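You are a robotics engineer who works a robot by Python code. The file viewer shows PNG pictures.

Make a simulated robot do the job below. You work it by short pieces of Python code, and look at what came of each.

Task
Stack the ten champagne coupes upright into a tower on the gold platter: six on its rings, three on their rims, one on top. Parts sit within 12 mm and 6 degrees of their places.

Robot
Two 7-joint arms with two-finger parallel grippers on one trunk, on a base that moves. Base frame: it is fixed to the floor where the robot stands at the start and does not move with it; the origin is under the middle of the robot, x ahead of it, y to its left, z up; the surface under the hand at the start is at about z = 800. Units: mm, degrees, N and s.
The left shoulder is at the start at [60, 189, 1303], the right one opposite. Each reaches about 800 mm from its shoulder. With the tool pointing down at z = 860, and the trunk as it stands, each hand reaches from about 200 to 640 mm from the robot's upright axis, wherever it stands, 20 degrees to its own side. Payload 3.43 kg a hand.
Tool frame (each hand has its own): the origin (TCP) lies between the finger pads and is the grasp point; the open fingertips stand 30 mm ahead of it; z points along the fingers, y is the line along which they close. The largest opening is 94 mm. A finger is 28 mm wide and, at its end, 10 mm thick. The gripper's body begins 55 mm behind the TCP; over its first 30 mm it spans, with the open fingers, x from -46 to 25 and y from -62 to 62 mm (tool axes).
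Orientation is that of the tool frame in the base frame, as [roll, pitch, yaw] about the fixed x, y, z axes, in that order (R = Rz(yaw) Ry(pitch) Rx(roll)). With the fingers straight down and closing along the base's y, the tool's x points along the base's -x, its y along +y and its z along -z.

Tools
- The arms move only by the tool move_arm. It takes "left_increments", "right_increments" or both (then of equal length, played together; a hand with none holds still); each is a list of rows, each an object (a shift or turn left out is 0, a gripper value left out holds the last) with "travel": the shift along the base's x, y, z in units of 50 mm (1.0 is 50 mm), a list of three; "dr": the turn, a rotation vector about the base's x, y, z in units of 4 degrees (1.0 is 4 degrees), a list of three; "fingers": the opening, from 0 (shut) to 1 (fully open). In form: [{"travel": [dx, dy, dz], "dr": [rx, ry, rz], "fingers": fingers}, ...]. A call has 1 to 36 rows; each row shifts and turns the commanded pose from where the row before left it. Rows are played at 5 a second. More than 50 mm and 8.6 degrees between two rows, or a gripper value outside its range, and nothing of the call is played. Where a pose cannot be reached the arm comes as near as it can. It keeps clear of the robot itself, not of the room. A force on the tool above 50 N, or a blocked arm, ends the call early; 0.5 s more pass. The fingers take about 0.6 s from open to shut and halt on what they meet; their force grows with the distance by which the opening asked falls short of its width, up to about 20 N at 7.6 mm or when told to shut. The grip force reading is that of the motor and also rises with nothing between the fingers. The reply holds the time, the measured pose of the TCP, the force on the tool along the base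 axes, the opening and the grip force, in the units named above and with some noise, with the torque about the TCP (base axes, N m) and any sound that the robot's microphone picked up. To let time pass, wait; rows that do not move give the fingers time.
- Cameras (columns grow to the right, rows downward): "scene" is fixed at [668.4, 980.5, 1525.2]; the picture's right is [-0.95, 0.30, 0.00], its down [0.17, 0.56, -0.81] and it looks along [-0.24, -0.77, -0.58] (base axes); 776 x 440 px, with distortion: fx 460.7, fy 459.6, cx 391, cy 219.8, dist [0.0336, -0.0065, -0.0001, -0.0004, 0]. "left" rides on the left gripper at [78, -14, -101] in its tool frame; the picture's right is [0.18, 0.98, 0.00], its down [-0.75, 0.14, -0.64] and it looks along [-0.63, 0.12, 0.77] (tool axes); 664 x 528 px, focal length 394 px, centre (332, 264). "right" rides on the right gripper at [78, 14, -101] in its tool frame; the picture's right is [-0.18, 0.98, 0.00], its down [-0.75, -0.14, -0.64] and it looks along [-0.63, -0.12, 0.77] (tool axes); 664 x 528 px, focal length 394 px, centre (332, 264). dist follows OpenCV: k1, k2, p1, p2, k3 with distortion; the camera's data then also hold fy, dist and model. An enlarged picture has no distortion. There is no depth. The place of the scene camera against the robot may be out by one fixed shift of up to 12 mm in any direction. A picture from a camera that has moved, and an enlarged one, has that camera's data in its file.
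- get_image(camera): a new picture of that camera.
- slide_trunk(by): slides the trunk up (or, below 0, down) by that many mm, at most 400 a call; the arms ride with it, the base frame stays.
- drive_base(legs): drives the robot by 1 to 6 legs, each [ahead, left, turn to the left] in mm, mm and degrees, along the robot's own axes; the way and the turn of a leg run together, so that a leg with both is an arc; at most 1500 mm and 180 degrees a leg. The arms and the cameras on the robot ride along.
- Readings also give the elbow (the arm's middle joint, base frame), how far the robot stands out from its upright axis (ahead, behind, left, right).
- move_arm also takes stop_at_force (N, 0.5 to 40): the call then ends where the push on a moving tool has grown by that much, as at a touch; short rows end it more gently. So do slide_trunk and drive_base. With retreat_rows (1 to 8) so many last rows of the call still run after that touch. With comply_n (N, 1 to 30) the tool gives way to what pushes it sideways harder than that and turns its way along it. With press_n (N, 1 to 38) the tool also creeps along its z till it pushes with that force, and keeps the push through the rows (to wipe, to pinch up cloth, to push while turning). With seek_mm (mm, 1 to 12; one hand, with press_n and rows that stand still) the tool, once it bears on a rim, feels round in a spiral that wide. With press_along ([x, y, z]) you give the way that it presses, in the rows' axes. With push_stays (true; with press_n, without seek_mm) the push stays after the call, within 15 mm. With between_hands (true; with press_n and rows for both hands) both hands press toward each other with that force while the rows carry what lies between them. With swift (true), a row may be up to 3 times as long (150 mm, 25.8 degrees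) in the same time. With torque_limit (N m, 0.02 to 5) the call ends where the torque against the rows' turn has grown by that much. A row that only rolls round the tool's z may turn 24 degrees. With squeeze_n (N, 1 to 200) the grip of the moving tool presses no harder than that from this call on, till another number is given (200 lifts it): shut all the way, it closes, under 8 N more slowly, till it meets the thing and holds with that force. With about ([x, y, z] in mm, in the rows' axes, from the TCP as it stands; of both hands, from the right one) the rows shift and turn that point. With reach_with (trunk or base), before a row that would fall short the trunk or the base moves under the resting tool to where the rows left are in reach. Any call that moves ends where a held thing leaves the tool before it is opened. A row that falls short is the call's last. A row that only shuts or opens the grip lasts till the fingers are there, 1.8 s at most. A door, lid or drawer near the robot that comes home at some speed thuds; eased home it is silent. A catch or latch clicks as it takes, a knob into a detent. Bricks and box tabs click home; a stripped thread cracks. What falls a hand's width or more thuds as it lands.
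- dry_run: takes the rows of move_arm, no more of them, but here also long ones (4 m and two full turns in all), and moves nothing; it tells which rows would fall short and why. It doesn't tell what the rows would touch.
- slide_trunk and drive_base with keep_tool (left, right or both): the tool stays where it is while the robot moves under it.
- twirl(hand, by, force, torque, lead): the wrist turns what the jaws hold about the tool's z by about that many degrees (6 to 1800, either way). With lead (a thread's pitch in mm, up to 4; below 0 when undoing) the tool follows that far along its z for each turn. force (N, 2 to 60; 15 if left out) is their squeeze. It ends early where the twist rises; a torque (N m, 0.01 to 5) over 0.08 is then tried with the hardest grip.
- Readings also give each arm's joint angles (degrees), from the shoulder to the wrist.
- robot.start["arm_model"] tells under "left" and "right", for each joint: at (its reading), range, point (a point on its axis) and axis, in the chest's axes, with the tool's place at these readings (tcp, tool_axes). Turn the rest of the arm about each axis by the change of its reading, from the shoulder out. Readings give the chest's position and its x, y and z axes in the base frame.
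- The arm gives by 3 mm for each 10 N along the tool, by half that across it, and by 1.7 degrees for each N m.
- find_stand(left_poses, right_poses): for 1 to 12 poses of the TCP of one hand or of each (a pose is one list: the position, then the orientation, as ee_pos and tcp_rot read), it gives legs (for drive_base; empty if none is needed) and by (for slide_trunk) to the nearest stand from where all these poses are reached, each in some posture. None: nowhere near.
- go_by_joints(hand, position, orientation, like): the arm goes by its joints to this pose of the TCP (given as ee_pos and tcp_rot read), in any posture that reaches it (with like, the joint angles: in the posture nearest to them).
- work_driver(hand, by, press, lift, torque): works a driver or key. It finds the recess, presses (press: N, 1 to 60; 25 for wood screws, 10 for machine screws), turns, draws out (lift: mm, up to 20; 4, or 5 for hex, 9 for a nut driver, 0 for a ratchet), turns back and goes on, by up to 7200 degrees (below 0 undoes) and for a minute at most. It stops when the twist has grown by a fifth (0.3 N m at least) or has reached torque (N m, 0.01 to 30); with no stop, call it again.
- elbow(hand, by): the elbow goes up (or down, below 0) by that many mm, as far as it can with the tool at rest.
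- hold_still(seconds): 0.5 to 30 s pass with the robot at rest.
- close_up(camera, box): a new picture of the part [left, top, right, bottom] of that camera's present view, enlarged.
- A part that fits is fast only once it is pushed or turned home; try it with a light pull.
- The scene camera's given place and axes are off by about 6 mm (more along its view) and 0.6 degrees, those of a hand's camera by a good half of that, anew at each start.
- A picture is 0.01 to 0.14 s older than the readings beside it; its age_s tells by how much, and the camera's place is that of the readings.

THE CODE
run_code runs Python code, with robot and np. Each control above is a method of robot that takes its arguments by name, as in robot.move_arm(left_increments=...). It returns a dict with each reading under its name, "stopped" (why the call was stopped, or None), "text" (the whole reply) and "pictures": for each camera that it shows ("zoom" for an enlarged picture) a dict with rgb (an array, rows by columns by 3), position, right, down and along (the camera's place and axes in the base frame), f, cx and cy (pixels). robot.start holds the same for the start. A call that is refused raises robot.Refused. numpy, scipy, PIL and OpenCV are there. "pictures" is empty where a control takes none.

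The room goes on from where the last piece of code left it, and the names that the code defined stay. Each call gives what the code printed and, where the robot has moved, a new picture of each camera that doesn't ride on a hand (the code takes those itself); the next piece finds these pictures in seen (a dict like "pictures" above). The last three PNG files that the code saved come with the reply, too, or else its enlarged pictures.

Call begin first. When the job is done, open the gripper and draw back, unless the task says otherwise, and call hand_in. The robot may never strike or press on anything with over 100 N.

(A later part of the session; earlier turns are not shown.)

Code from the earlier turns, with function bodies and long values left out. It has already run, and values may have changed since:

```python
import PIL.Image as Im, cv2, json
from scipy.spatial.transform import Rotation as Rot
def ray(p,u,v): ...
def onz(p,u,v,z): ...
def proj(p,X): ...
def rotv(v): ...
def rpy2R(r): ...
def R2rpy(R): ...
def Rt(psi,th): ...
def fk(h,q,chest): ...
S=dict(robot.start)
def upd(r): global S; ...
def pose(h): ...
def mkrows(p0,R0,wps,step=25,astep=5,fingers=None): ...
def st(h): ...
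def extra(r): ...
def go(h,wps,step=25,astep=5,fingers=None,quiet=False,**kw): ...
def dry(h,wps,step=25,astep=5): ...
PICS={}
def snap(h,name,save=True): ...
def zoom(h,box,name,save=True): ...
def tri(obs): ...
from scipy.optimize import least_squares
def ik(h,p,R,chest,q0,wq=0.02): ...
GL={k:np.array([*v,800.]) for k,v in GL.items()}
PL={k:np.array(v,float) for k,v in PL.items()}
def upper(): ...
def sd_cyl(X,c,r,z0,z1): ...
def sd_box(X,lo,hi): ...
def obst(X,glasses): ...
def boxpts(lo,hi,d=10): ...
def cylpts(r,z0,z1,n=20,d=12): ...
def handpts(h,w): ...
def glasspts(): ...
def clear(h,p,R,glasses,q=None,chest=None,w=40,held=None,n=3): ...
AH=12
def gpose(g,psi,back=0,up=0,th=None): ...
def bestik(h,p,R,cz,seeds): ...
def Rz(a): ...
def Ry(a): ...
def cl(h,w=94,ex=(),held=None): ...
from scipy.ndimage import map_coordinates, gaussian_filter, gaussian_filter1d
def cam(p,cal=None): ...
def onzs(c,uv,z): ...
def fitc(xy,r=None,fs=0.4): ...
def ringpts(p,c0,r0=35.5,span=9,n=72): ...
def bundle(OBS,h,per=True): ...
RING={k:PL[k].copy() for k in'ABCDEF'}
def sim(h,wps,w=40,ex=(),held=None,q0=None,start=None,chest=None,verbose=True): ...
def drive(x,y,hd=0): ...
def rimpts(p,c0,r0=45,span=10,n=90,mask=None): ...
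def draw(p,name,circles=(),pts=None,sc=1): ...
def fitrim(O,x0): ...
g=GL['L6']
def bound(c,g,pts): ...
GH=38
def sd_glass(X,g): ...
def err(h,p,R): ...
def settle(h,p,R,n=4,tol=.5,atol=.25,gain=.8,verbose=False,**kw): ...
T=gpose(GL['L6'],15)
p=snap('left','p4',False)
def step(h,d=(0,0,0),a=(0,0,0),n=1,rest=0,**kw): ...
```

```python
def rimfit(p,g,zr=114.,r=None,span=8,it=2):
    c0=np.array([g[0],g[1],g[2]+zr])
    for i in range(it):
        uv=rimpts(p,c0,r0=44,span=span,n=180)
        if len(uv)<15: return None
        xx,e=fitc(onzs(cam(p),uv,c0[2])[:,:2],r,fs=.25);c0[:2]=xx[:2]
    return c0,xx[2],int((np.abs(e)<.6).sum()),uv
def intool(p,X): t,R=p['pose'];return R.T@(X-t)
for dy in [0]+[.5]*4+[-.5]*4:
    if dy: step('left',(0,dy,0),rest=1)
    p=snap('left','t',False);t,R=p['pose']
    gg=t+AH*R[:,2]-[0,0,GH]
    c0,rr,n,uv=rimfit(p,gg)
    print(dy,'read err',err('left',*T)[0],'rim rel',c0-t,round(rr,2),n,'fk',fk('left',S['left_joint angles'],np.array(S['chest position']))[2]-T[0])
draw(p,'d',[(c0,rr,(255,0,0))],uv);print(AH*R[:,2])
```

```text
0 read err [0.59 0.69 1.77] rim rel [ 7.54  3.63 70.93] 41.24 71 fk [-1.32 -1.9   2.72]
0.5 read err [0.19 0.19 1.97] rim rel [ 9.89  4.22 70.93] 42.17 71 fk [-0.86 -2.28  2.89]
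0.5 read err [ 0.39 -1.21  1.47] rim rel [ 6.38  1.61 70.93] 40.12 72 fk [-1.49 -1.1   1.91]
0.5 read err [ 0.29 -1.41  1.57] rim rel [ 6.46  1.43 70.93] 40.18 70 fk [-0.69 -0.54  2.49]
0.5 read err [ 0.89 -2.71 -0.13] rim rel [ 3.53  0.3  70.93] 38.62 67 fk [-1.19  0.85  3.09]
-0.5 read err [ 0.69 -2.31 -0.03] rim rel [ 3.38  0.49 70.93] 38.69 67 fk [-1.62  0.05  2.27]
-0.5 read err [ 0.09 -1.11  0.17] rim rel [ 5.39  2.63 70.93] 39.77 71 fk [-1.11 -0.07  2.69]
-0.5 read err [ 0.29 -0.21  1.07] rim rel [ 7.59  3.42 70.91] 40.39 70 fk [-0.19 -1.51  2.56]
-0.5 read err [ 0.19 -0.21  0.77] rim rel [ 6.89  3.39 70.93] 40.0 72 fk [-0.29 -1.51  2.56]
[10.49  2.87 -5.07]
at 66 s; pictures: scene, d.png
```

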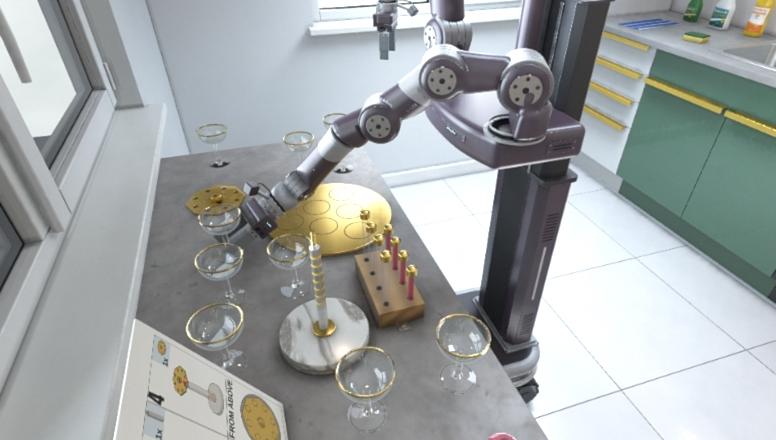

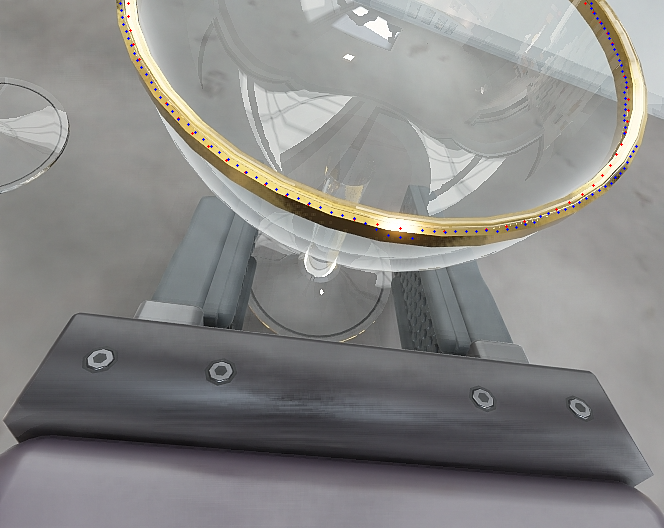

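```python
BAND=dict(ri=42.8,ro=45.0,h=3.3)
HG=115.5
def goldimg(p):
    im=gaussian_filter(p['rgb'].astype(float),(.6,.6,0))
    return (im[...,0]*.6+im[...,1]*.4-im[...,2])/(im[...,0]+40)
def bandpts(p,top,span=7,n=180,th=None):
    c=cam(p);gold=goldimg(p);I=[];O=[];rr=np.arange(44-span-4,44+span+4.01,.05)
    for a in np.arange(n)*2*np.pi/n:
        uv=proj(c,np.c_[top[0]+rr*np.cos(a),top[1]+rr*np.sin(a),np.full(len(rr),top[2]-1.5)])
        ok=(uv.min(1)>1)&(uv[:,0]<gold.shape[1]-2)&(uv[:,1]<gold.shape[0]-2)
        if ok.sum()<100: continue
        uv=uv[ok];v=map_coordinates(gold,uv.T[::-1],order=1)
        if v.max()<.15: continue
        t=th or min(.13,v.max()*.4)
        m=v>t;e=np.flatnonzero(np.diff(m.astype(int)))
        for i in e:
            if m[i+1]:
                if i>12 and not m[max(0,i-20):i].any(): I.append(uv[i])
            else:
                if i<len(v)-12 and not m[i+1:i+21].any(): O.append(uv[i])
    return np.array(I).reshape(-1,2),np.array(O).reshape(-1,2)
def bandres(c,I,O,top,b=None):
    b=b or BAND
    def rho(uv): return np.array([np.hypot(*(onzs(c,uv,z)[:,:2]-top[:2]).T) for z in(top[2],top[2]-b['h'])])
    return np.r_[rho(I).max(0)-b['ri'],rho(O).min(0)-b['ro']]
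def bandfit(p,top,fixz=False,span=7,it=2,show=None):
    top=np.array(top,float);c=cam(p);z0=top[2]
    for i in range(it):
        I,O=bandpts(p,top,span)
        if len(I)+len(O)<20: return None
        for fs in(1.5,.3):
            s=least_squares(lambda x:np.r_[bandres(c,I,O,x),(x[2]-z0)*(100 if fixz else .05)],top,loss='cauchy' if not fixz else 'cauchy',f_scale=fs) if not fixz else least_squares(lambda x:bandres(c,I,O,np.r_[x,z0]),top[:2],loss='cauchy',f_scale=fs)
            top=s.x if not fixz else np.r_[s.x,z0]
    e=bandres(c,I,O,top)
    if show: draw(p,show,[(top,BAND['ri'],(255,0,0)),(top-[0,0,BAND['h']],BAND['ro'],(255,0,0))],np.r_[I,O])
    return top,int((np.abs(e)<.4).sum()),len(e),(I,O)
# band shape from all views of this coupe
VV=[]
for n in['p0','p1','p2','p4','t']:
    o=bandfit(PICS[n],g+[0,0,HG]);print(n,o[:3]);VV.append((cam(PICS[n]),*o[3],o[0]))
def f(x):
    b=dict(ri=x[0],ro=x[1],h=x[2])
    return np.concatenate([bandres(c,I,O,np.r_[x[3:6]+x[6+3*i:9+3*i]],b) for i,(c,I,O,t) in enumerate(VV)]+[x[6:]*.4])
s=least_squares(f,np.r_[42.8,45,3.3,g+[0,0,HG],np.zeros(15)],loss='soft_l1',f_scale=.3);print(s.x[:6],s.x[6:].reshape(-1,3))
bandfit(PICS['t'],g+[0,0,HG],show='d');
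```

```text
p0 (array([783.5 ,  43.35, 914.98]), 136, 225)
p1 (array([782.57,  42.5 , 915.42]), 219, 347)
p2 (array([782.9 ,  42.49, 912.55]), 80, 101)
p4 (array([784.77,  42.51, 912.42]), 156, 236)
t (array([785.  ,  43.6 , 911.39]), 168, 233)
[  1.9    1.99  -0.12 680.    33.16 988.95] [[-71.27 -18.63  74.86]
 [  0.     0.02 131.76]
 [-54.52 -16.52  -0.  ]
 [ 35.89   4.71 -37.33]
 [ 36.65   5.24 -39.09]]
at 66 s; pictures: d.png
```

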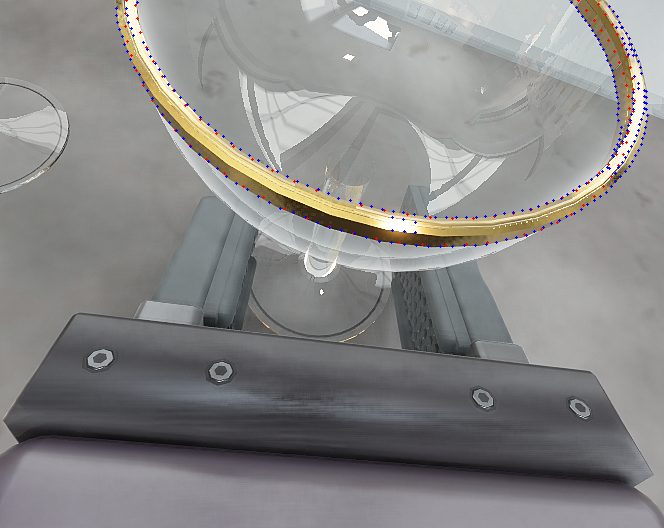

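```python
def f(x):
    b=dict(ri=x[0],ro=45,h=x[1])
    return np.concatenate([bandres(c,I,O,x[2+3*i:5+3*i],b) for i,(c,I,O,t) in enumerate(VV)])
s=least_squares(f,np.r_[42.8,3.3,np.concatenate([v[3] for v in VV])],loss='cauchy',f_scale=.3);print(s.x[:2],s.x[2:].reshape(-1,3))
BAND.update(ri=s.x[0],h=s.x[1])
for d in [(0,0,0)]+[(0,.5,0)]*4+[(0,-.5,0)]*4+[(0,0,.5)]*4+[(0,0,-.5)]*4:
    if any(d): step('left',d,rest=1)
    p=snap('left','t',False);t,R=p['pose']
    o=bandfit(p,np.array([785,43,912.]))
    print(d,'read',t-T[0],'rim rel',o[0]-t,'rim abs',o[0],o[1])
```

```text
[42.73  3.43] [[783.22  43.4  915.32]
 [782.53  42.52 915.56]
 [783.68  42.56 912.08]
 [784.72  42.48 912.54]
 [784.95  43.57 911.5 ]]
(0, 0, 0) read [-0.19  0.21 -0.77] rim rel [13.13  3.49 69.21] rim abs [784.93  43.59 911.51] 168
(0, 0.5, 0) read [-0.19  0.21 -0.77] rim rel [13.16  3.46 69.19] rim abs [784.96  43.56 911.49] 170
(0, 0.5, 0) read [-0.19  0.21 -0.77] rim rel [13.09  3.51 69.24] rim abs [784.89  43.61 911.54] 151
(0, 0.5, 0) read [ 1.11  1.61 -0.77] rim rel [11.27  2.39 69.71] rim abs [784.37  43.89 912.01] 169
(0, 0.5, 0) read [0.91 2.51 1.03] rim rel [11.34 -0.04 67.45] rim abs [784.24  42.36 911.55] 172
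(0, -0.5, 0) read [0.21 2.51 0.03] rim rel [11.14  0.49 68.02] rim abs [783.34  42.89 911.12] 169
(0, -0.5, 0) read [0.31 2.51 0.13] rim rel [11.01  0.54 67.95] rim abs [783.31  42.94 911.15] 170
(0, -0.5, 0) read [-0.69  0.51  0.23] rim rel [11.43  2.84 67.07] rim abs [782.73  43.24 910.37] 171
(0, -0.5, 0) read [-0.19  0.51 -0.87] rim rel [12.62  3.49 69.83] rim abs [784.42  43.89 912.03] 164
(0, 0, 0.5) read [-0.09  0.41 -0.67] rim rel [12.47  3.57 69.61] rim abs [784.37  43.87 912.01] 163
(0, 0, 0.5) read [0.31 2.11 1.23] rim rel [12.14  1.57 67.3 ] rim abs [784.44  43.57 911.6 ] 162
(0, 0, 0.5) read [0.21 2.21 0.93] rim rel [12.25  1.39 67.48] rim abs [784.45  43.49 911.48] 160
(0, 0, 0.5) read [ 0.31 -0.29  0.43] rim rel [10.73  3.18 67.72] rim abs [783.03  42.78 911.22] 171
(0, 0, -0.5) read [ 0.31 -0.29  0.43] rim rel [10.69  3.16 67.75] rim abs [782.99  42.76 911.25] 172
(0, 0, -0.5) read [-0.89  1.61  1.33] rim rel [13.3   2.53 67.4 ] rim abs [784.4   44.03 911.8 ] 169
(0, 0, -0.5) read [-1.39 -0.09 -0.87] rim rel [13.45  3.79 70.44] rim abs [784.05  43.59 912.64] 160
(0, 0, -0.5) read [-1.39 -0.09 -0.77] rim rel [13.39  3.78 70.32] rim abs [783.99  43.58 912.62] 168
at 75 s; pictures: scene
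```

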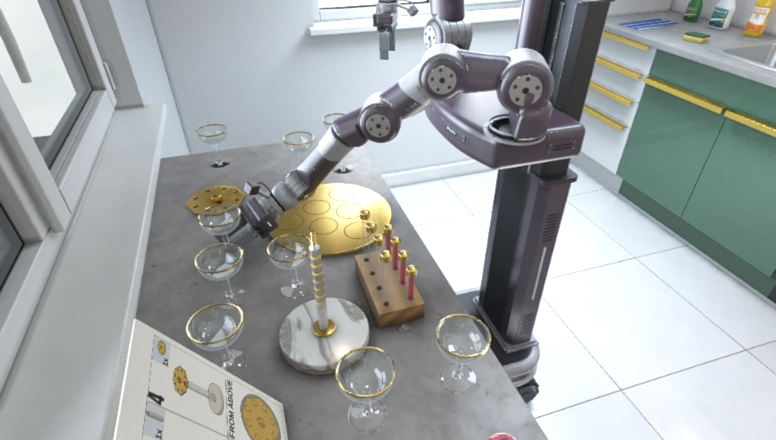

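```python
def grip(h,f,n=1,rest=2,**kw):
    r=upd(robot.move_arm(**{h+'_increments':[{'fingers':float(f)}]*n+[{}]*rest},**kw));extra(r);st(h);return r
def force(h,t=2):
    r=upd(robot.hold_still(seconds=t));return np.array(r[h+'_wrist_force']),np.array(r[h+'_moment'])
print(force('left'))
grip('left',.25)
grip('left',0,squeeze_n=7)
print(force('left'),S['left_grip_width'],S['left_finger_force'])
p=snap('left','h0',False);o=bandfit(p,np.array([785,43,912.]),show='d');print(o[:3],intool(p,o[0]))
```

```text
(array([0.5, 0.2, 0. ]), array([-0.01, -0.02,  0.01]))
   >> left_mean force: [0.06, -0.23, 0.12] | right_mean force: [0.19, -0.15, -0.17] | left joints allow a turn about the tool's z of: [320.0, -40.0]
left t=77.8 [770.9  40.1 842.1] psi 15.4 th 25.1 yz -0.1 F [0.3, -0.4, 0.4] w 23.7 0.0 q [-24.2, 85.6, 30.9, 23.2, 65.5, -39.1, 139.5] chest z 1204.9 stop: None
   >> left_mean force: [-0.06, -0.07, 0.01] | right_mean force: [0.07, -0.09, 0.08] | left joints allow a turn about the tool's z of: [320.0, -40.0]
left t=79.8 [770.8  40.  841.8] psi 15.2 th 24.9 yz 0.1 F [0.2, 0.0, -0.3] w 11.6 7.6 q [-24.2, 85.7, 31.0, 22.9, 65.2, -39.1, 139.9] chest z 1204.9 stop: None
(array([-0.5, -0.4,  0.5]), array([-0.02, -0.03, -0.04])) 11.6 7.2
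(array([784.32,  42.58, 912.15]), 159, 224) [ 69.58   1.26 -17.19]
at 82 s; pictures: scene, d.png
```

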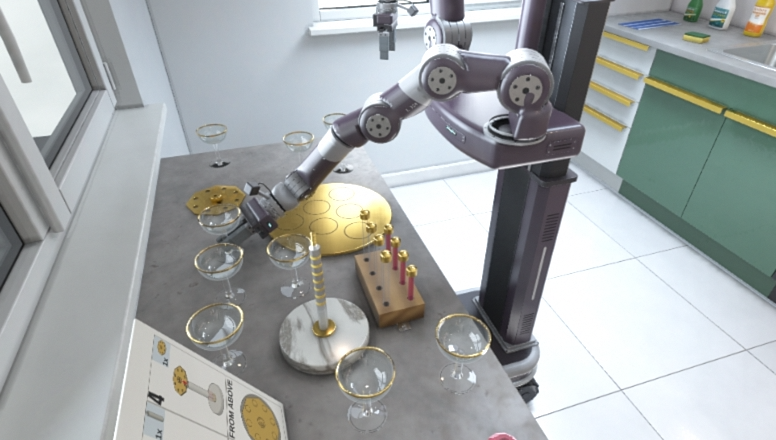

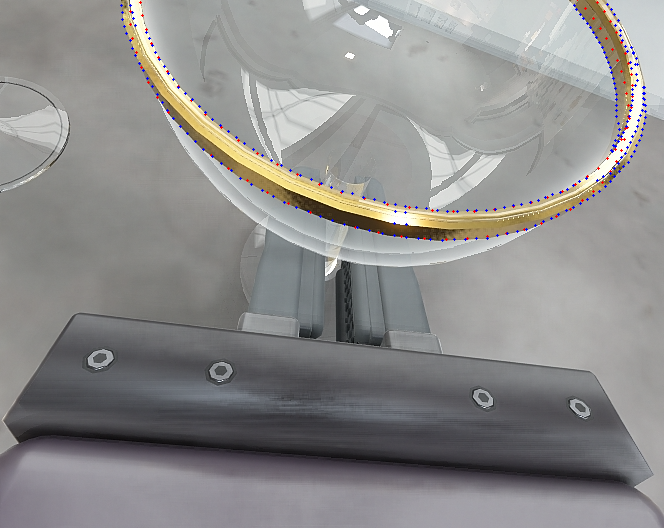

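```python
def force(h,t=2):
    r=upd(robot.hold_still(seconds=t));return np.array(r[h+'_mean force'])
def extra(r):
    keys=[k for k in robot.start.keys()]
    out=[l for l in r['text'].split('\n') if l.split(':')[0] not in keys and 'joints allow' not in l and 'mean force' not in l]
    if out: print('   >>',' | '.join(out))
grip('left',0,squeeze_n=10)
print(force('left'))
ZPICK=pose('left')[0][2]
step('left',(0,0,25),n=6);st('left')
print(force('left'))
def held(h,name='h',show=None):
    p=snap(h,name,False);t,R=p['pose']
    o=bandfit(p,t+R@np.array([69.5,0,-17.5]),show=show)
    v=intool(p,o[0]);print('  rim in tool',v,o[1:3],'rim abs',o[0]);return v
held('left')
zoom('scene',[185,190,305,270],'sz');
```

```text
left t=82.5 [770.8  39.8 841.8] psi 15.4 th 24.8 yz 0.0 F [1.0, 0.8, 0.8] w 11.6 8.3 q [-24.2, 85.9, 30.8, 22.9, 65.4, -39.3, 139.7] chest z 1204.9 stop: None
[-0.01  0.52  0.21]
left t=86.1 [771.6  40.6 867.4] psi 15.3 th 24.9 yz 0.0 F [-0.1, 0.1, 0.2] w 11.5 8.7 q [-24.1, 78.3, 35.7, 26.2, 64.8, -39.3, 140.4] chest z 1204.9 stop: None
[ 0.11 -0.08 -1.15]
  rim in tool [ 69.14  -0.01 -16.8 ] (152, 223) rim abs [785.08  44.27 937.18]
at 88 s; pictures: scene, sz.png
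```

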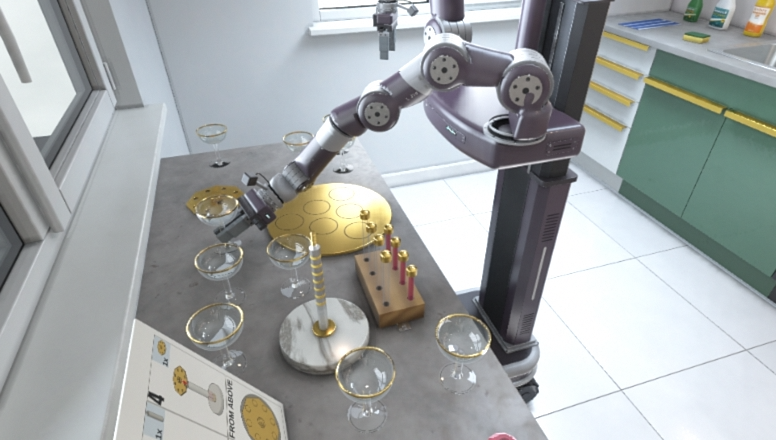

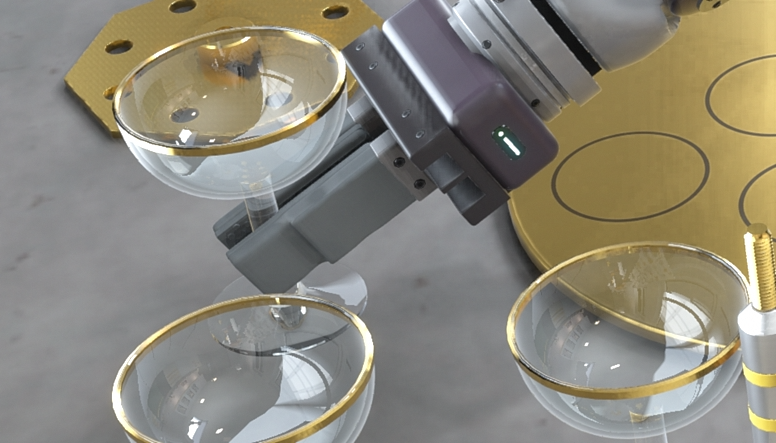

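```python
CEN=np.mean([RING[k] for k in'ABCDEF'],0)
for k in'ABCDEF': PL[k]=CEN+(RING[k]-CEN)*1.025
upper()
del GL['L6']
HV={'left':held('left')};GZ={'left':ZPICK-800};GTH={'left':24.9}
def ppose(h,tgt,psi,up=0,back=0):
    R=Rt(psi,GTH[h]);o=R@HV[h]
    return np.array([tgt[0]-o[0],tgt[1]-o[1],tgt[2]+GZ[h]+up])-back*np.array([np.cos(np.radians(psi)),np.sin(np.radians(psi)),0]),R
def heldT(h):
    R=Rt(0,GTH[h]);o=R@HV[h];o[2]=-GZ[h];return R.T@o,R.T
wp=[(pose('left')[0]+[-20,-10,15],Rt(15,24.9)),ppose('left',PL['A'],15,up=35),ppose('left',PL['A'],15,up=12)]
sim('left',wp,w=12,held=heldT('left'));dry('left',wp)
go('left',wp,step=12,astep=3)
held('left','h1')
o=ringpts(PICS['h1'],RING['A'],span=5);print(None if o is None else (len(o[0]),o[1]),RING['A'],PL['A'])
draw(PICS['h1'],'d',[(RING[k],36,(255,0,0)) for k in'ABC'],None if o is None else o[0]);
```

```text
rim in tool [ 69.14  -0.02 -16.8 ] (152, 223) rim abs [785.08  44.28 937.19]
  sim [752.  31. 882.] err 0.0 j7 144 [-26.  71.  43.  30.  64. -42. 144.] [('held:table', 33), ('hand:table', 50), ('hand:platter', 52), ('held:platter', 61), ('held:L5', 74)]
  sim [619. -38. 884.] err 0.0 j7 155 [-43.  54.  60.  43.  71. -55. 155.] [('held:platter', 35), ('held:table', 41), ('hand:platter', 52), ('hand:table', 57), ('held:L5', 90)]
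  sim [619. -38. 861.] err 0.0 j7 156 [-43.  60.  58.  39.  71. -55. 156.] [('held:platter', 13), ('held:table', 19), ('hand:platter', 29), ('hand:table', 35), ('wrist:platter', 83)]
9 every row is in reach
left t=92.2 [618.4 -37.1 860.8] psi 14.8 th 24.9 yz -0.0 F [0.2, -0.3, -0.5] w 11.5 8.7 q [-43.3, 58.7, 59.0, 39.0, 70.2, -54.7, 155.9] chest z 1204.9 stop: None
  rim in tool [ 68.23   0.93 -17.31] (67, 240) rim abs [631.25 -34.72 929.97]
None [629.76 -34.01 807.  ] [632.44 -33.97 807.  ]
at 92 s; pictures: scene, d.png
```

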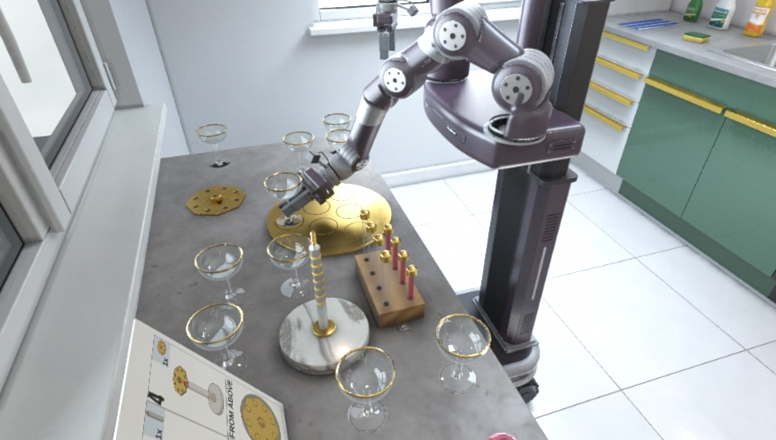

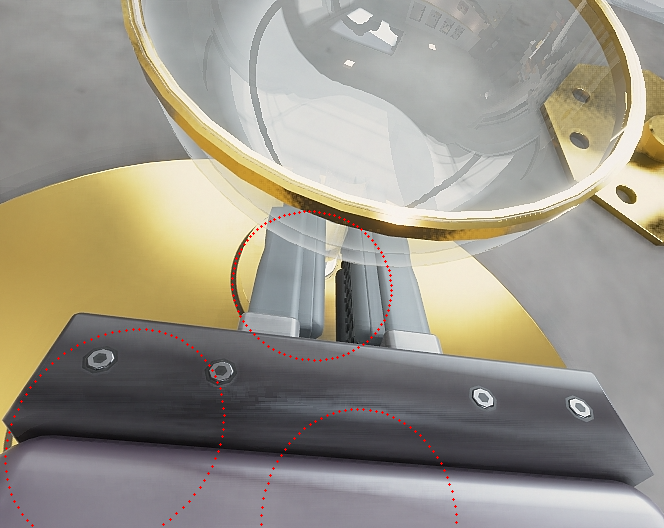

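```python
T=ppose('left',PL['A'],15,up=5)
go('left',[T],step=3);print(force('left'),err('left',*T))
r=step('left',(0,0,-10),n=25,stop_at_force=2.5);extra(r);st('left')
print(force('left'),err('left',*ppose('left',PL['A'],15)))
zoom('scene',[245,160,345,240],'sz');
```

```text
left t=93.1 [619.5 -36.6 853.3] psi 15.3 th 25.1 yz -0.1 F [-0.3, 0.0, -0.2] w 11.5 8.5 q [-43.4, 61.0, 57.6, 37.8, 71.1, -54.7, 155.3] chest z 1204.9 stop: None
[ 0.11 -0.06 -1.29] (array([-0.55, -0.78,  0.1 ]), array([-0.06, -0.12, -0.28]))
STOP stopped in row 8 (left hand): the force on the tool changed by as much as was asked; the commanded pose now lies on the row's line, as far along as the tool got
   >> stopped in row 8 (left hand): the force on the tool changed by as much as was asked; the commanded pose now lies on the row's line, as far along as the tool got
left t=97.2 [619.4 -38.  852.8] psi 15.3 th 24.9 yz -0.0 F [-0.1, 0.3, 0.6] w 11.5 8.4 q [-43.5, 61.2, 57.6, 37.6, 71.0, -54.9, 155.5] chest z 1204.9 stop: stopped in row 8 (left hand): the force on the tool changed by as much as was asked; the commanded pose now lies on the row's line, as far along as the tool got
[-0.03 -0.07 -0.4 ] (array([-0.45,  0.42, -4.1 ]), array([-0.01, -0.11, -0.29]))
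at 99 s; pictures: scene, sz.png
```

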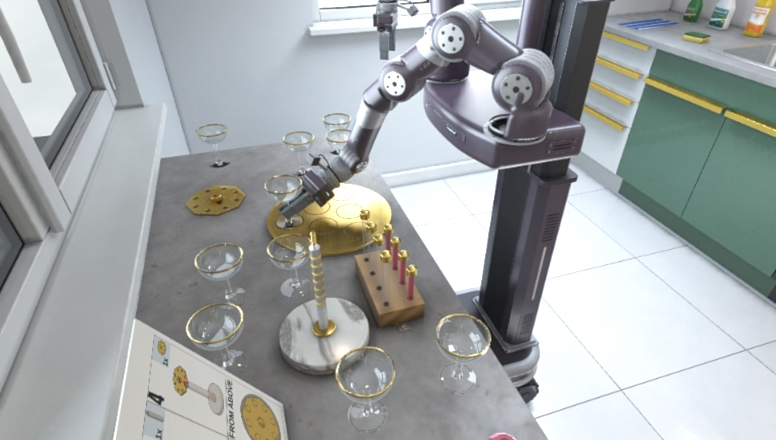

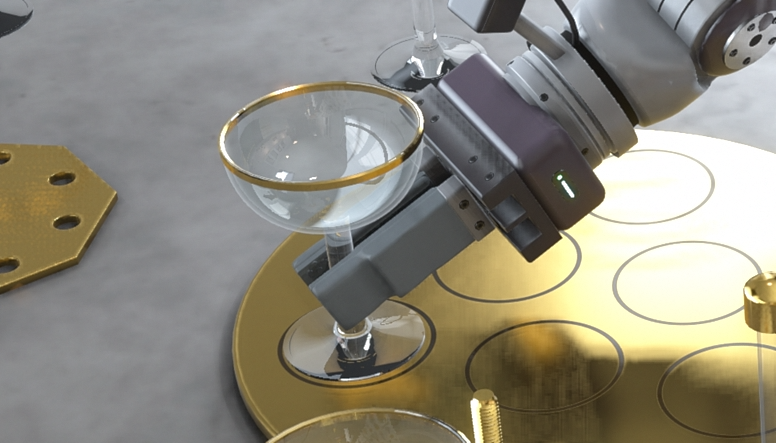

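```python
def hd(psi): return np.array([np.cos(np.radians(psi)),np.sin(np.radians(psi)),0])
grip('left',.22);grip('left',.5)
print(force('left',1))
step('left',-hd(15)*90,n=9,stop_at_force=4);st('left')
GL['A']=PL['A'].copy()
p,R=pose('left')
wp=[(p+[0,0,110],Rt(15,30)),([560,-45,1020],Rt(15,38))]
sim('left',wp)
go('left',wp[:1]);snap('left','a0',False);go('left',wp[1:]);snap('left','a1',False)
Im.fromarray(np.hstack([PICS['a0']['rgb'],PICS['a1']['rgb']])).save('m.png')
```

```text
left t=100.2 [620.9 -38.2 853.2] psi 15.3 th 25.0 yz -0.1 F [-0.2, 0.7, -0.6] w 20.5 0.0 q [-43.4, 61.3, 57.4, 37.6, 71.1, -54.7, 155.2] chest z 1204.9 stop: None
left t=101.2 [620.6 -39.  852.7] psi 15.5 th 25.0 yz -0.3 F [0.4, 0.7, -0.2] w 46.4 0.0 q [-43.5, 61.3, 57.3, 37.6, 71.3, -54.7, 155.0] chest z 1204.9 stop: None
[-0.06 -0.14  0.  ]
left t=106.2 [531.7 -61.8 852. ] psi 15.3 th 25.0 yz -0.2 F [-0.1, -0.1, 0.1] w 46.4 0.1 q [-55.8, 54.6, 64.7, 43.8, 79.2, -60.6, 161.5] chest z 1204.8 stop: None
  sim [532. -62. 962.] err 0.0 j7 161 [-54.  27.  68.  63.  84. -54. 154.] [('hand:A', 29), ('hand:platter', 34), ('hand:table', 40), ('wrist:platter', 91), ('wrist:table', 96)]
  sim [ 560.  -45. 1020.] err 0.0 j7 151 [-47.  16.  61.  72.  90. -44. 139.] [('hand:A', 44), ('hand:R2', 121), ('hand:platter', 140), ('hand:table', 146), ('hand:R3', 152)]
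left t=107.8 [532.6 -61.7 963.1] psi 14.4 th 30.1 yz 0.6 F [0.1, 0.5, 0.0] w 46.4 0.1 q [-54.3, 25.7, 68.5, 62.6, 83.3, -54.3, 153.9] chest z 1204.8 stop: None
left t=108.9 [ 559.5  -45.8 1020.7] psi 15.1 th 37.8 yz -0.1 F [1.0, 1.1, 0.4] w 46.4 0.0 q [-47.4, 15.5, 61.6, 71.3, 90.6, -44.4, 138.6] chest z 1204.8 stop: None
at 109 s; pictures: scene, m.png
```

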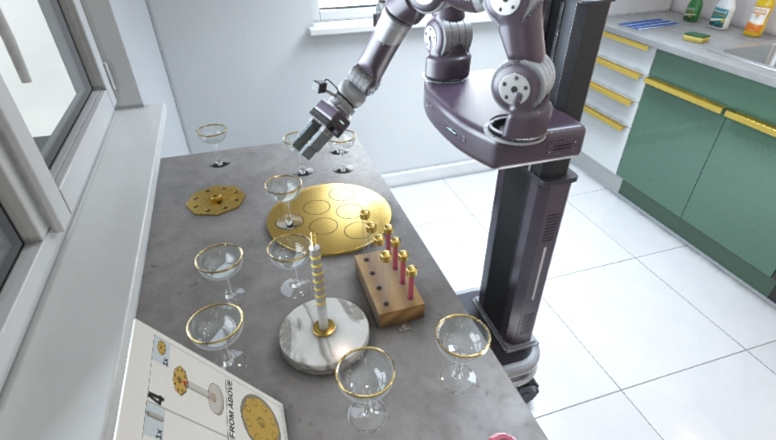

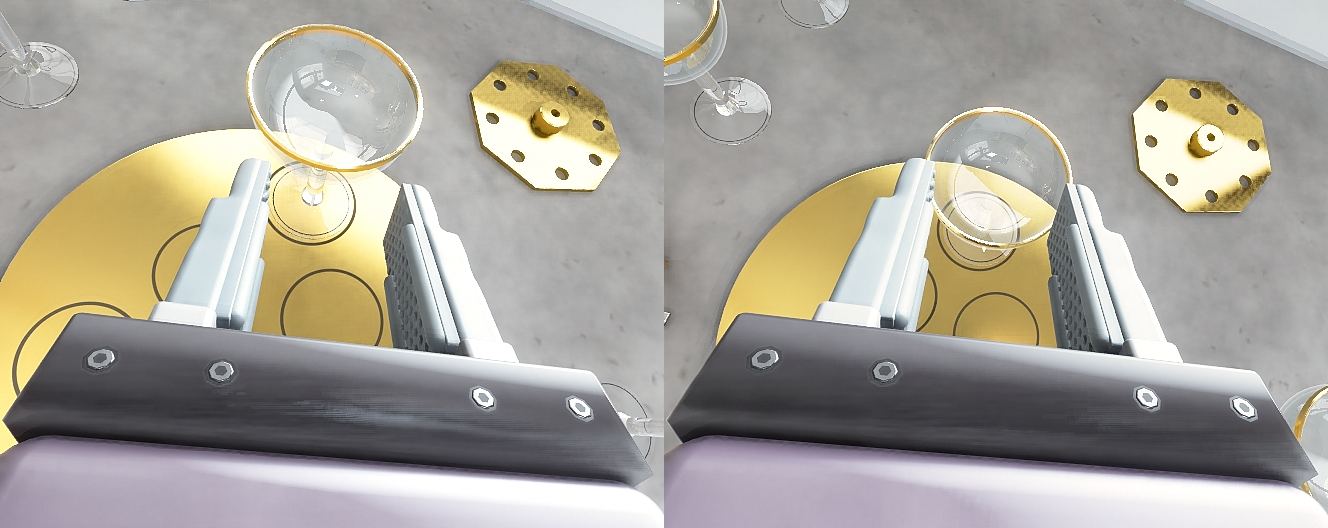

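```python
grip('left',1)
zoom('left',[230,90,440,290],'a1z',False)
go('left',[([510,-55,960],Rt(15,33))]);zoom('left',[220,0,460,240],'a2z',False);snap('left','a2',False)
ims=[]
for n in['a0','a1','a1z','a2','a2z']:
    p=PICS[n];s=''
    for k in'BC':
        o=ringpts(p,RING[k],span=4)
        if o: s+=' %s %s'%(k,o[1]-np.r_[RING[k][:2],0])
    o=bandfit(p,PL['A']+[0,0,115],span=5);print(n,s,'rim',o[:3])
    if 'z' in n: ims.append(draw(p,None,[(RING['A'],35.8,(255,0,0)),(o[0],BAND['ri'],(255,0,0)),(np.r_[o[0][:2],808],33,(0,255,0))],np.concatenate(o[3])))
Im.fromarray(np.hstack(ims)).save('m.png')
```

```text
left t=110.0 [ 559.2  -45.6 1020.6] psi 15.3 th 37.9 yz -0.2 F [1.0, -0.2, -0.7] w 93.8 0.0 q [-47.4, 15.5, 61.5, 71.4, 90.6, -44.4, 138.5] chest z 1204.8 stop: None
left t=111.5 [508.2 -52.5 958.3] psi 15.1 th 32.7 yz -0.0 F [0.9, 0.5, 0.4] w 93.8 0.0 q [-56.0, 22.1, 70.4, 66.4, 85.6, -52.8, 154.7] chest z 1204.8 stop: None
a0  B [ 2.12  0.75 35.91] C [ 1.9   1.51 35.79] rim (array([630.57, -34.48, 924.67]), 202, 335)
a1  B [ 0.49  0.15 35.81] rim (array([629.63, -35.03, 923.38]), 127, 324)
a1z  C [ 0.53  0.55 35.78] rim (array([630.14, -34.61, 923.34]), 183, 332)
a2  B [ 0.81 -0.93 35.81] C [ 0.7  -0.7  35.92] rim (array([630.14, -36.22, 923.09]), 132, 259)
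a2z  C [ 0.7  -0.66 35.93] rim (array([630.05, -36.1 , 923.44]), 154, 307)
at 111 s; pictures: scene, m.png
```

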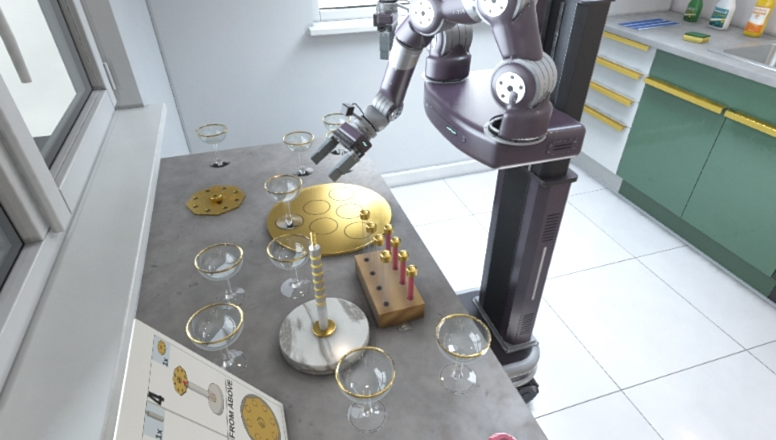

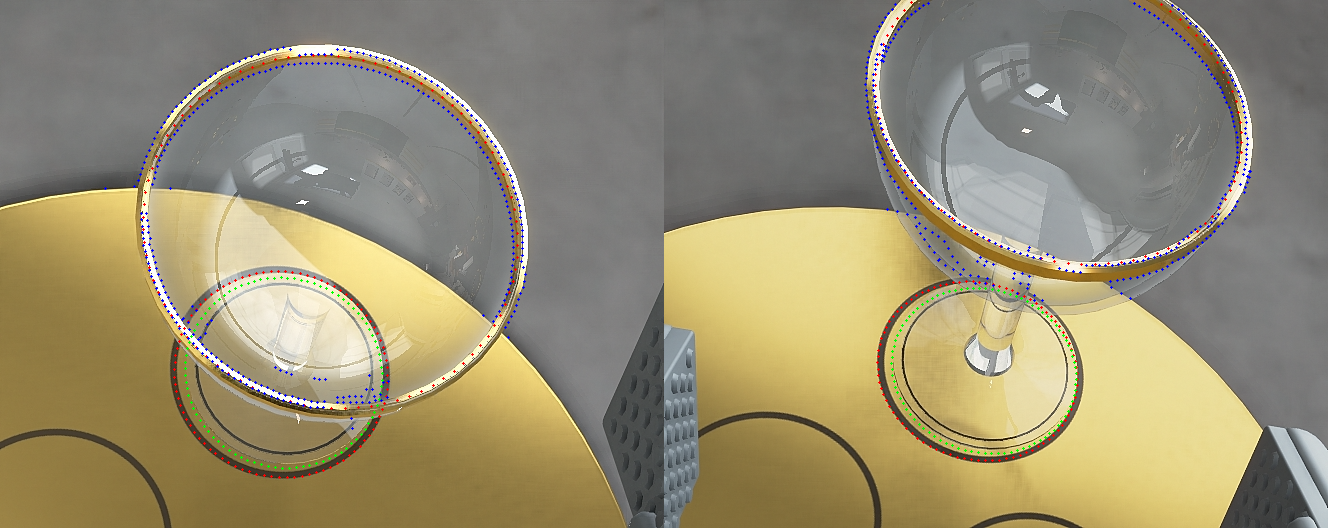

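```python
ZT=797.5;ZP=807.5;GH=39;HG=115.3
for k in GL: GL[k][2]=ZT
GL['A']=np.array([630.4,-35.2,ZP])
for k in'ABCDEF':
    RING[k][2]=807.0
    PL[k]=GL['A']+(RING[k]-RING['A'])*1.023
upper();print(PL)
def look(h,k,name='lk',span=9,show='d'):
    p=snap(h,name,False);o=bandfit(p,GL[k]+[0,0,HG],span=span,it=3);o2=bandfit(p,np.r_[o[0][:2],GL[k][2]+HG],fixz=True,span=5,show=show)
    print('  look',k,'free',o[:3],'fixz',o2[:3],'was',GL[k]);return o2[0]
psi=52
wp=[([520,-30,1000],Rt(30,33)),gpose(GL['L3'],psi,back=100,up=140,th=33)]
wp2=[gpose(GL['L3'],psi,back=85,up=60),gpose(GL['L3'],psi,back=80),gpose(GL['L3'],psi)]
sim('left',wp+wp2,w=50);dry('left',wp+wp2)
go('left',wp);cl('left');X=look('left','L3')
```

```text
{'A': array([630.4, -35.2, 807.5]), 'B': array([548.79, -83.95, 807.5 ]), 'C': array([547.46,  11.01, 807.5 ]), 'D': array([ 467.16, -132.82,  807.5 ]), 'E': array([465.77, -37.84, 807.5 ]), 'F': array([464.29,  57.26, 807.5 ]), 'G': array([575.55, -36.05, 922.5 ]), 'H': array([493.91, -84.87, 922.5 ]), 'I': array([492.51,  10.15, 922.5 ]), 'J': array([ 520.65,  -36.92, 1037.5 ])}
  sim [ 520.  -30. 1000.] err 0.0 j7 153 [-53.  22.  63.  67. 102. -58. 147.] [('hand:A', 55), ('hand:R2', 125), ('hand:platter', 135), ('hand:table', 141), ('hand:R3', 167)]
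  sim [579. 121. 983.] err 0.0 j7 148 [-32.  26.  63.  64. 101. -58. 147.] [('hand:A', 47), ('hand:L3', 66), ('hand:pinsC', 71), ('hand:pinsP', 105), ('hand:block', 115)]
  sim [588. 132. 902.] err 0.0 j7 157 [-32.  47.  62.  50.  94. -64. 157.] [('hand:L3', 23), ('hand:A', 30), ('hand:block', 58), ('hand:pinsC', 59), ('wrist:A', 73)]
  sim [591. 136. 842.] err 0.0 j7 158 [-31.  62.  58.  41.  92. -64. 158.] [('hand:table', 16), ('hand:platter', 17), ('hand:L3', 22), ('hand:A', 32), ('hand:block', 40)]
  sim [640. 199. 842.] err 0.0 j7 158 [-19.  65.  54.  37.  83. -60. 155.] [('hand:L3', 8), ('hand:table', 16), ('hand:platter', 17), ('hand:block', 21), ('wrist:A', 34)]
21 every row is in reach
left t=113.9 [581.8 120.2 981.6] psi 52.0 th 33.1 yz -0.2 F [0.6, -0.6, -0.3] w 93.8 0.0 q [-32.0, 26.0, 61.9, 64.3, 101.8, -58.2, 146.8] chest z 1204.3 stop: None
  arm [('A', 158), ('pinsC', 190), ('pinsP', 213)] [('hand:pinsC', 52), ('hand:A', 58), ('hand:L3', 70)]
  look L3 free (array([645.99, 208.36, 913.19]), 216, 341) fixz (array([646.18, 208.62, 912.8 ]), 213, 340) was [647.  208.  797.5]
at 114 s; pictures: scene, d.png
```

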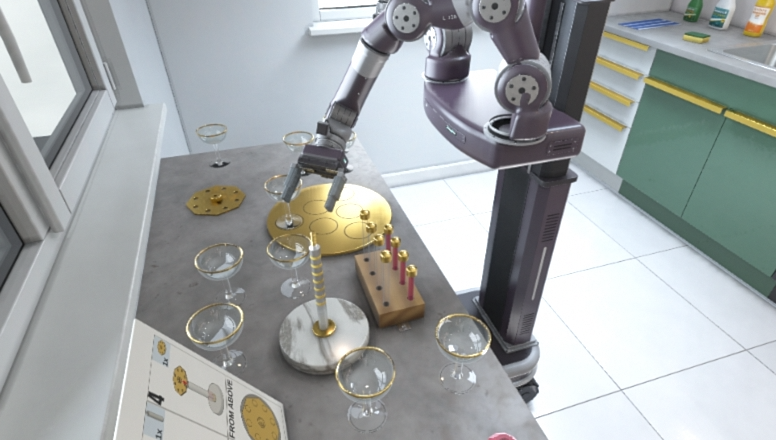

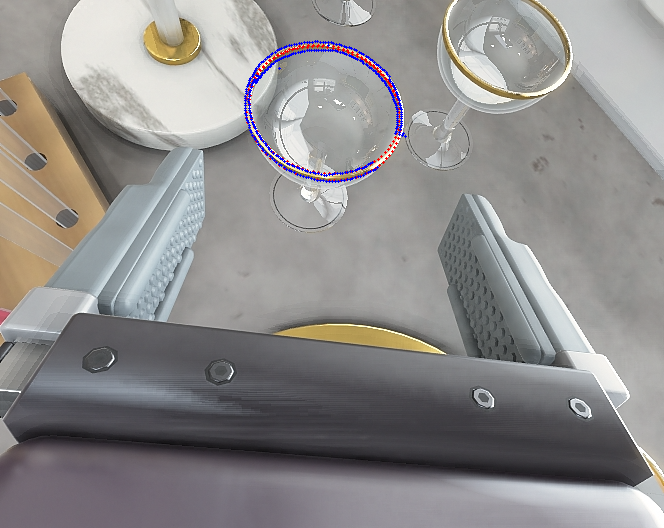

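```python
GL['L3'][:2]=X[:2]
GL['L5'][:2]=look('left','L5',show=None)[:2]
def near(h,show=None,name='nr'):
    p=snap(h,name,False);t,R=p['pose']
    o=bandfit(p,t+R@np.array([70.,0,-17.5]),show=show)
    d=o[0]-t;psi=np.degrees(np.arctan2(R[1,2],R[0,2]));v=Rz(-psi)@d
    print('  near: rim ahead %.1f left %.1f up %.1f'%tuple(v),o[1:3],'abs',o[0]);return v,psi
def approach(h,k,psi,back=82,via=()):
    wp=list(via)+[gpose(GL[k],psi,back=back+5,up=60),(*gpose(GL[k],psi,back=back,up=10),12),(*gpose(GL[k],psi,back=back-12),8)]
    r=go(h,wp,step=18,astep=3,fingers=.5);cl(h,w=47)
    if r['stopped']: return
    r=go(h,[gpose(GL[k],psi)],step=8,stop_at_force=4);cl(h,w=47)
    return near(h,show='d')
approach('left','L3',psi)
zoom('scene',[225,160,385,300],'sz');
```

```text
look L5 free (array([782.73, 199.9 , 913.12]), 113, 238) fixz (array([783.09, 199.99, 912.8 ]), 108, 238) was [787.  199.  797.5]
left t=116.6 [596.8 144.7 844.1] psi 52.4 th 24.9 yz -0.0 F [0.0, -0.8, 0.6] w 46.5 0.1 q [-29.9, 61.1, 57.9, 41.1, 91.6, -63.8, 158.0] chest z 1204.3 stop: None
  arm [('A', 60), ('platter', 78), ('table', 84)] [('hand:table', 19), ('hand:platter', 19), ('hand:block', 33)]
left t=119.8 [636.7 201.8 841.2] psi 51.5 th 25.3 yz 0.5 F [0.9, 0.4, -1.0] w 46.5 0.1 q [-19.8, 63.7, 56.0, 37.9, 82.8, -59.6, 156.0] chest z 1204.3 stop: None
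  arm [('A', 49), ('platter', 76), ('pinsC', 80)] [('hand:L3', 7), ('hand:table', 15), ('hand:block', 16)]
  near: rim ahead 11.8 left -4.3 up 70.5 (89, 175) abs [647.38 208.32 911.67]
at 120 s; pictures: scene, d.png, sz.png
```

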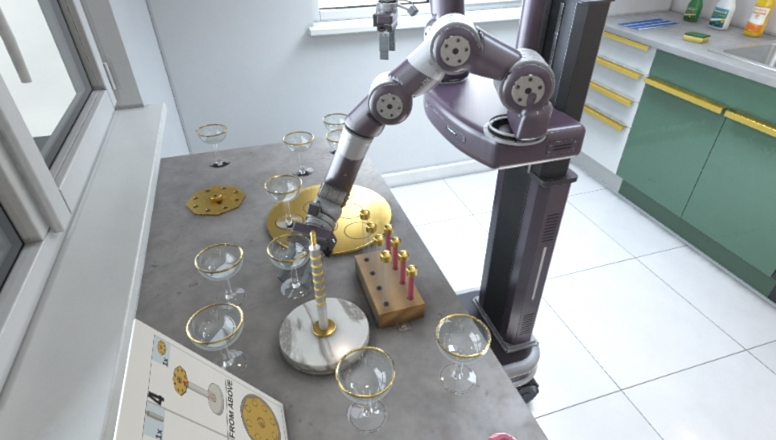

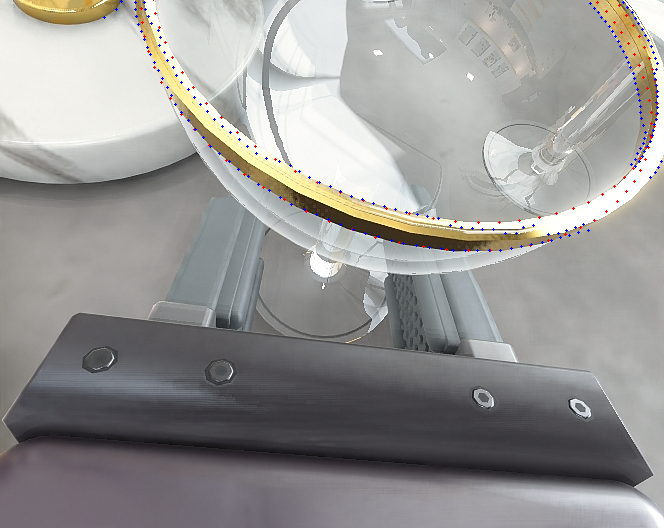

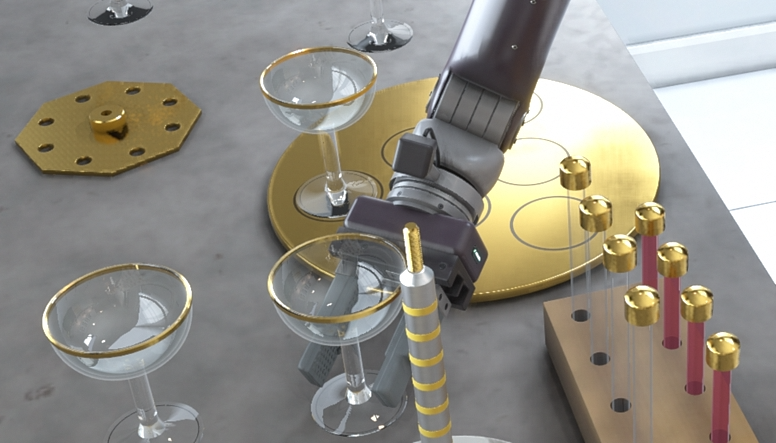

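```python
CMD={}
def cmd(h):
    p,R=pose(h)
    if h in CMD and np.abs(CMD[h][0]-p).max()<4.5 and Rot.from_matrix(CMD[h][1]@R.T).magnitude()<np.radians(1.5): return CMD[h]
    return p,R
def play(h,rows,**kw):
    p,R=cmd(h);p=p.copy()
    for row in rows:
        p=p+50*np.array(row.get('travel',[0,0,0]));R=rotv(np.radians(4*np.array(row.get('dr',[0,0,0]),float)))@R
    r=upd(robot.move_arm(**{h+'_increments':rows},**kw));pm,Rm=pose(h)
    if r['stopped']: CMD[h]=(pm,Rm)
    else: CMD[h]=(p+.3*(pm-p),rotv(.3*Rot.from_matrix(Rm@R.T).as_rotvec())@R)
    return r
def go(h,wps,step=25,astep=5,fingers=None,quiet=False,**kw):
    p,R=cmd(h);rows,_=mkrows(p,R,wps,step,astep,fingers)
    while rows:
        r=play(h,rows[:36],**kw);rows=rows[36:]
        extra(r)
        if r['stopped']: break
    if not quiet or r['stopped']: st(h)
    return r
def step(h,d=(0,0,0),a=(0,0,0),n=1,rest=0,**kw):
    rows=[{'travel':[float(v)/50/n for v in d],'dr':[float(v)/4/n for v in a]} for i in range(n)]+[{} for i in range(rest)]
    r=play(h,rows,**kw)
    if r['stopped']: print('STOP',r['stopped'][:90])
    return r
def center(h,ahead=13.,n=4):
    for i in range(n+1):
        v,psi=near(h)
        assert abs(v[1])<12 and abs(v[0]-ahead)<9 and abs(v[2]-70.5)<5
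        if (abs(v[1])<1.3 and abs(v[0]-ahead)<2.2) or i==n: break
        step(h,Rz(psi)@np.array([(v[0]-ahead)*.6,v[1]*.7,0]),n=2,rest=1)
    return v
def take(h,k):
    grip(h,.25);grip(h,0,squeeze_n=7);grip(h,0,squeeze_n=11)
    assert 9<S[h+'_grip_width']<13.5
    v,psi=near(h,name='grasp');p,R=pose(h)
    GZ[h]=p[2]-GL[k][2];GTH[h]=np.degrees(np.arcsin(-R[2,2]));RU[h]=v[2]
    step(h,(0,0,20),n=6);print('weight',force(h,1.5));HV[h]=held(h,show='d');del GL[k]
RU={}
center('left');take('left','L3')
```

```text
near: rim ahead 11.7 left -4.3 up 70.5 (90, 176) abs [647.39 208.31 911.66]
  near: rim ahead 15.0 left 0.0 up 70.7 (103, 171) abs [647.99 208.54 912.48]
left t=122.1 [639.1 197.1 841.6] psi 51.8 th 25.1 yz 0.2 F [-0.3, 0.6, -1.4] w 23.8 0.0 q [-20.1, 64.2, 55.3, 37.7, 83.4, -59.7, 155.1] chest z 1204.3 stop: None
left t=123.7 [639.2 197.1 841.4] psi 51.8 th 25.2 yz 0.2 F [0.3, -0.4, -0.1] w 11.7 7.5 q [-20.1, 64.4, 55.2, 37.6, 83.4, -59.9, 155.1] chest z 1204.3 stop: None
left t=124.8 [640.  199.1 840.9] psi 51.9 th 25.0 yz 0.1 F [0.4, -0.3, -0.3] w 11.6 10.1 q [-20.0, 64.6, 55.1, 37.5, 83.4, -59.9, 155.0] chest z 1204.4 stop: None
  near: rim ahead 13.7 left -0.3 up 69.9 (102, 169) abs [648.66 209.68 910.85]
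weight [ 0.02  0.08 -1.37]
  rim in tool [ 70.42   2.22 -17.71] (98, 180) rim abs [649.95 208.34 931.42]
at 128 s; pictures: scene, d.png
```

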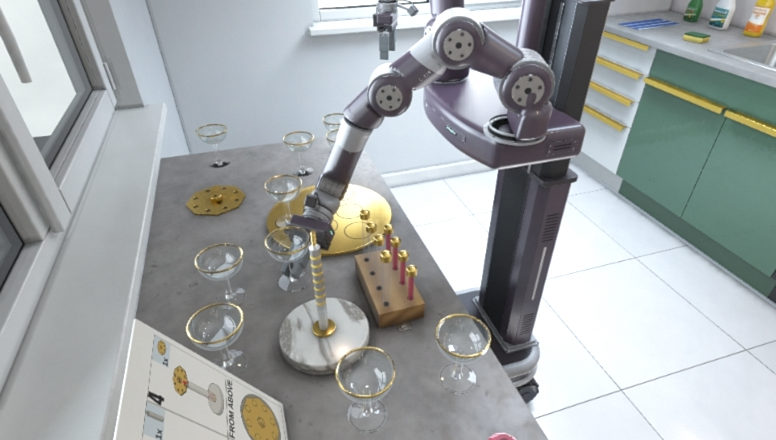

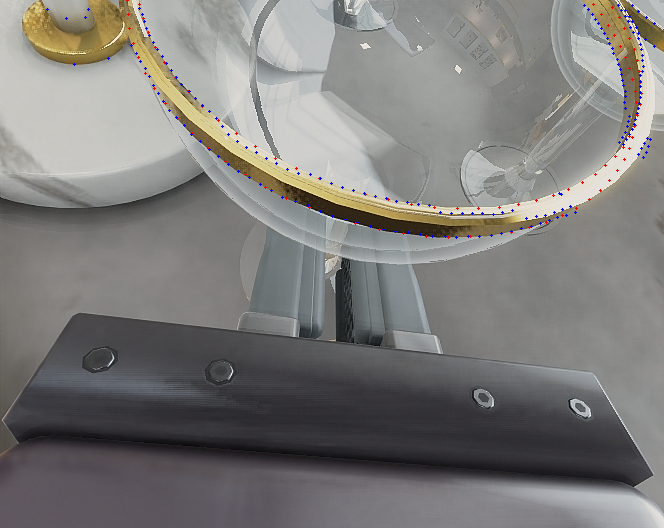

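```python
BIAS={'left':2.5,'right':2.5}
def ppose(h,tgt,psi,up=0,off=(0,0)):
    R=Rt(psi,GTH[h]);v=HV[h].copy();v[1]*=.3;o=R@v-BIAS[h]*hd(psi)
    return np.array([tgt[0]-o[0]+off[0],tgt[1]-o[1]+off[1],tgt[2]+GZ[h]+up]),R
def heldT(h):
    R=Rt(0,GTH[h]);o=R@HV[h];o[2]=-GZ[h];o[0]-=BIAS[h];return R.T@o,R.T
psi=15;off=-14*hd(31)
p,R=cmd('left')
wp=[(p+[-8,-10,40],R),(np.r_[p[:2]-[15,20],1000],R),ppose('left',PL['B'],psi,up=150,off=off*1.5),ppose('left',PL['B'],psi,up=12,off=off)]
sim('left',wp+[ppose('left',PL['B'],psi,up=5)],w=12,held=heldT('left'));dry('left',wp)
go('left',wp[:3],step=18,astep=3);go('left',wp[3:],step=12);cl('left',w=12,held=heldT('left'))
snap('left','h1',False)
draw(PICS['h1'],'d',[(RING[k],36,(255,0,0)) for k in'ABC']+[(GL['A']+[0,0,2.5],29,(0,255,0))]);
zoom('scene',[255,160,355,240],'sz');
```

```text
sim [631. 189. 901.] err 0.0 j7 155 [-21.  49.  61.  47.  85. -60. 155.] [('hand:block', 25), ('held:table', 30), ('wrist:A', 42), ('hand:pinsC', 47), ('hand:table', 48)]
  sim [ 624.  179. 1000.] err 0.0 j7 154 [-23.  28.  63.  60.  90. -61. 148.] [('hand:pinsC', 47), ('hand:block', 53), ('hand:A', 57), ('wrist:A', 65), ('held:marble', 68)]
  sim [ 520.  -97. 1001.] err 0.0 j7 152 [-60.  27.  64.  62.  89. -61. 149.] [('held:A', 34), ('hand:pinsC', 52), ('hand:A', 53), ('held:L5', 91), ('hand:pinsP', 98)]
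  sim [526. -93. 863.] err 0.0 j7 158 [-59.  56.  60.  43.  84. -61. 158.] [('held:platter', 14), ('held:A', 20), ('held:table', 20), ('hand:platter', 32), ('hand:table', 38)]
  sim [538. -86. 856.] err 0.0 j7 158 [-57.  58.  60.  42.  82. -60. 158.] [('held:platter', 6), ('held:A', 6), ('held:table', 12), ('hand:platter', 25), ('hand:table', 31)]
24 every row is in reach
left t=133.7 [ 519.7  -98.4 1001.3] psi 15.1 th 24.8 yz -0.3 F [-0.1, -0.5, -1.1] w 11.6 10.5 q [-60.1, 26.4, 64.0, 61.5, 89.4, -61.3, 148.6] chest z 1203.6 stop: None
left t=136.5 [526.9 -94.3 863.2] psi 15.2 th 25.2 yz -0.0 F [-0.3, 0.1, -0.9] w 11.6 10.0 q [-59.0, 55.9, 60.6, 42.7, 84.5, -61.0, 157.1] chest z 1203.6 stop: None
  arm [('R2', 82), ('platter', 102), ('table', 103)] [('held:platter', 14), ('held:A', 19), ('held:table', 20)]
at 137 s; pictures: scene, d.png, sz.png
```

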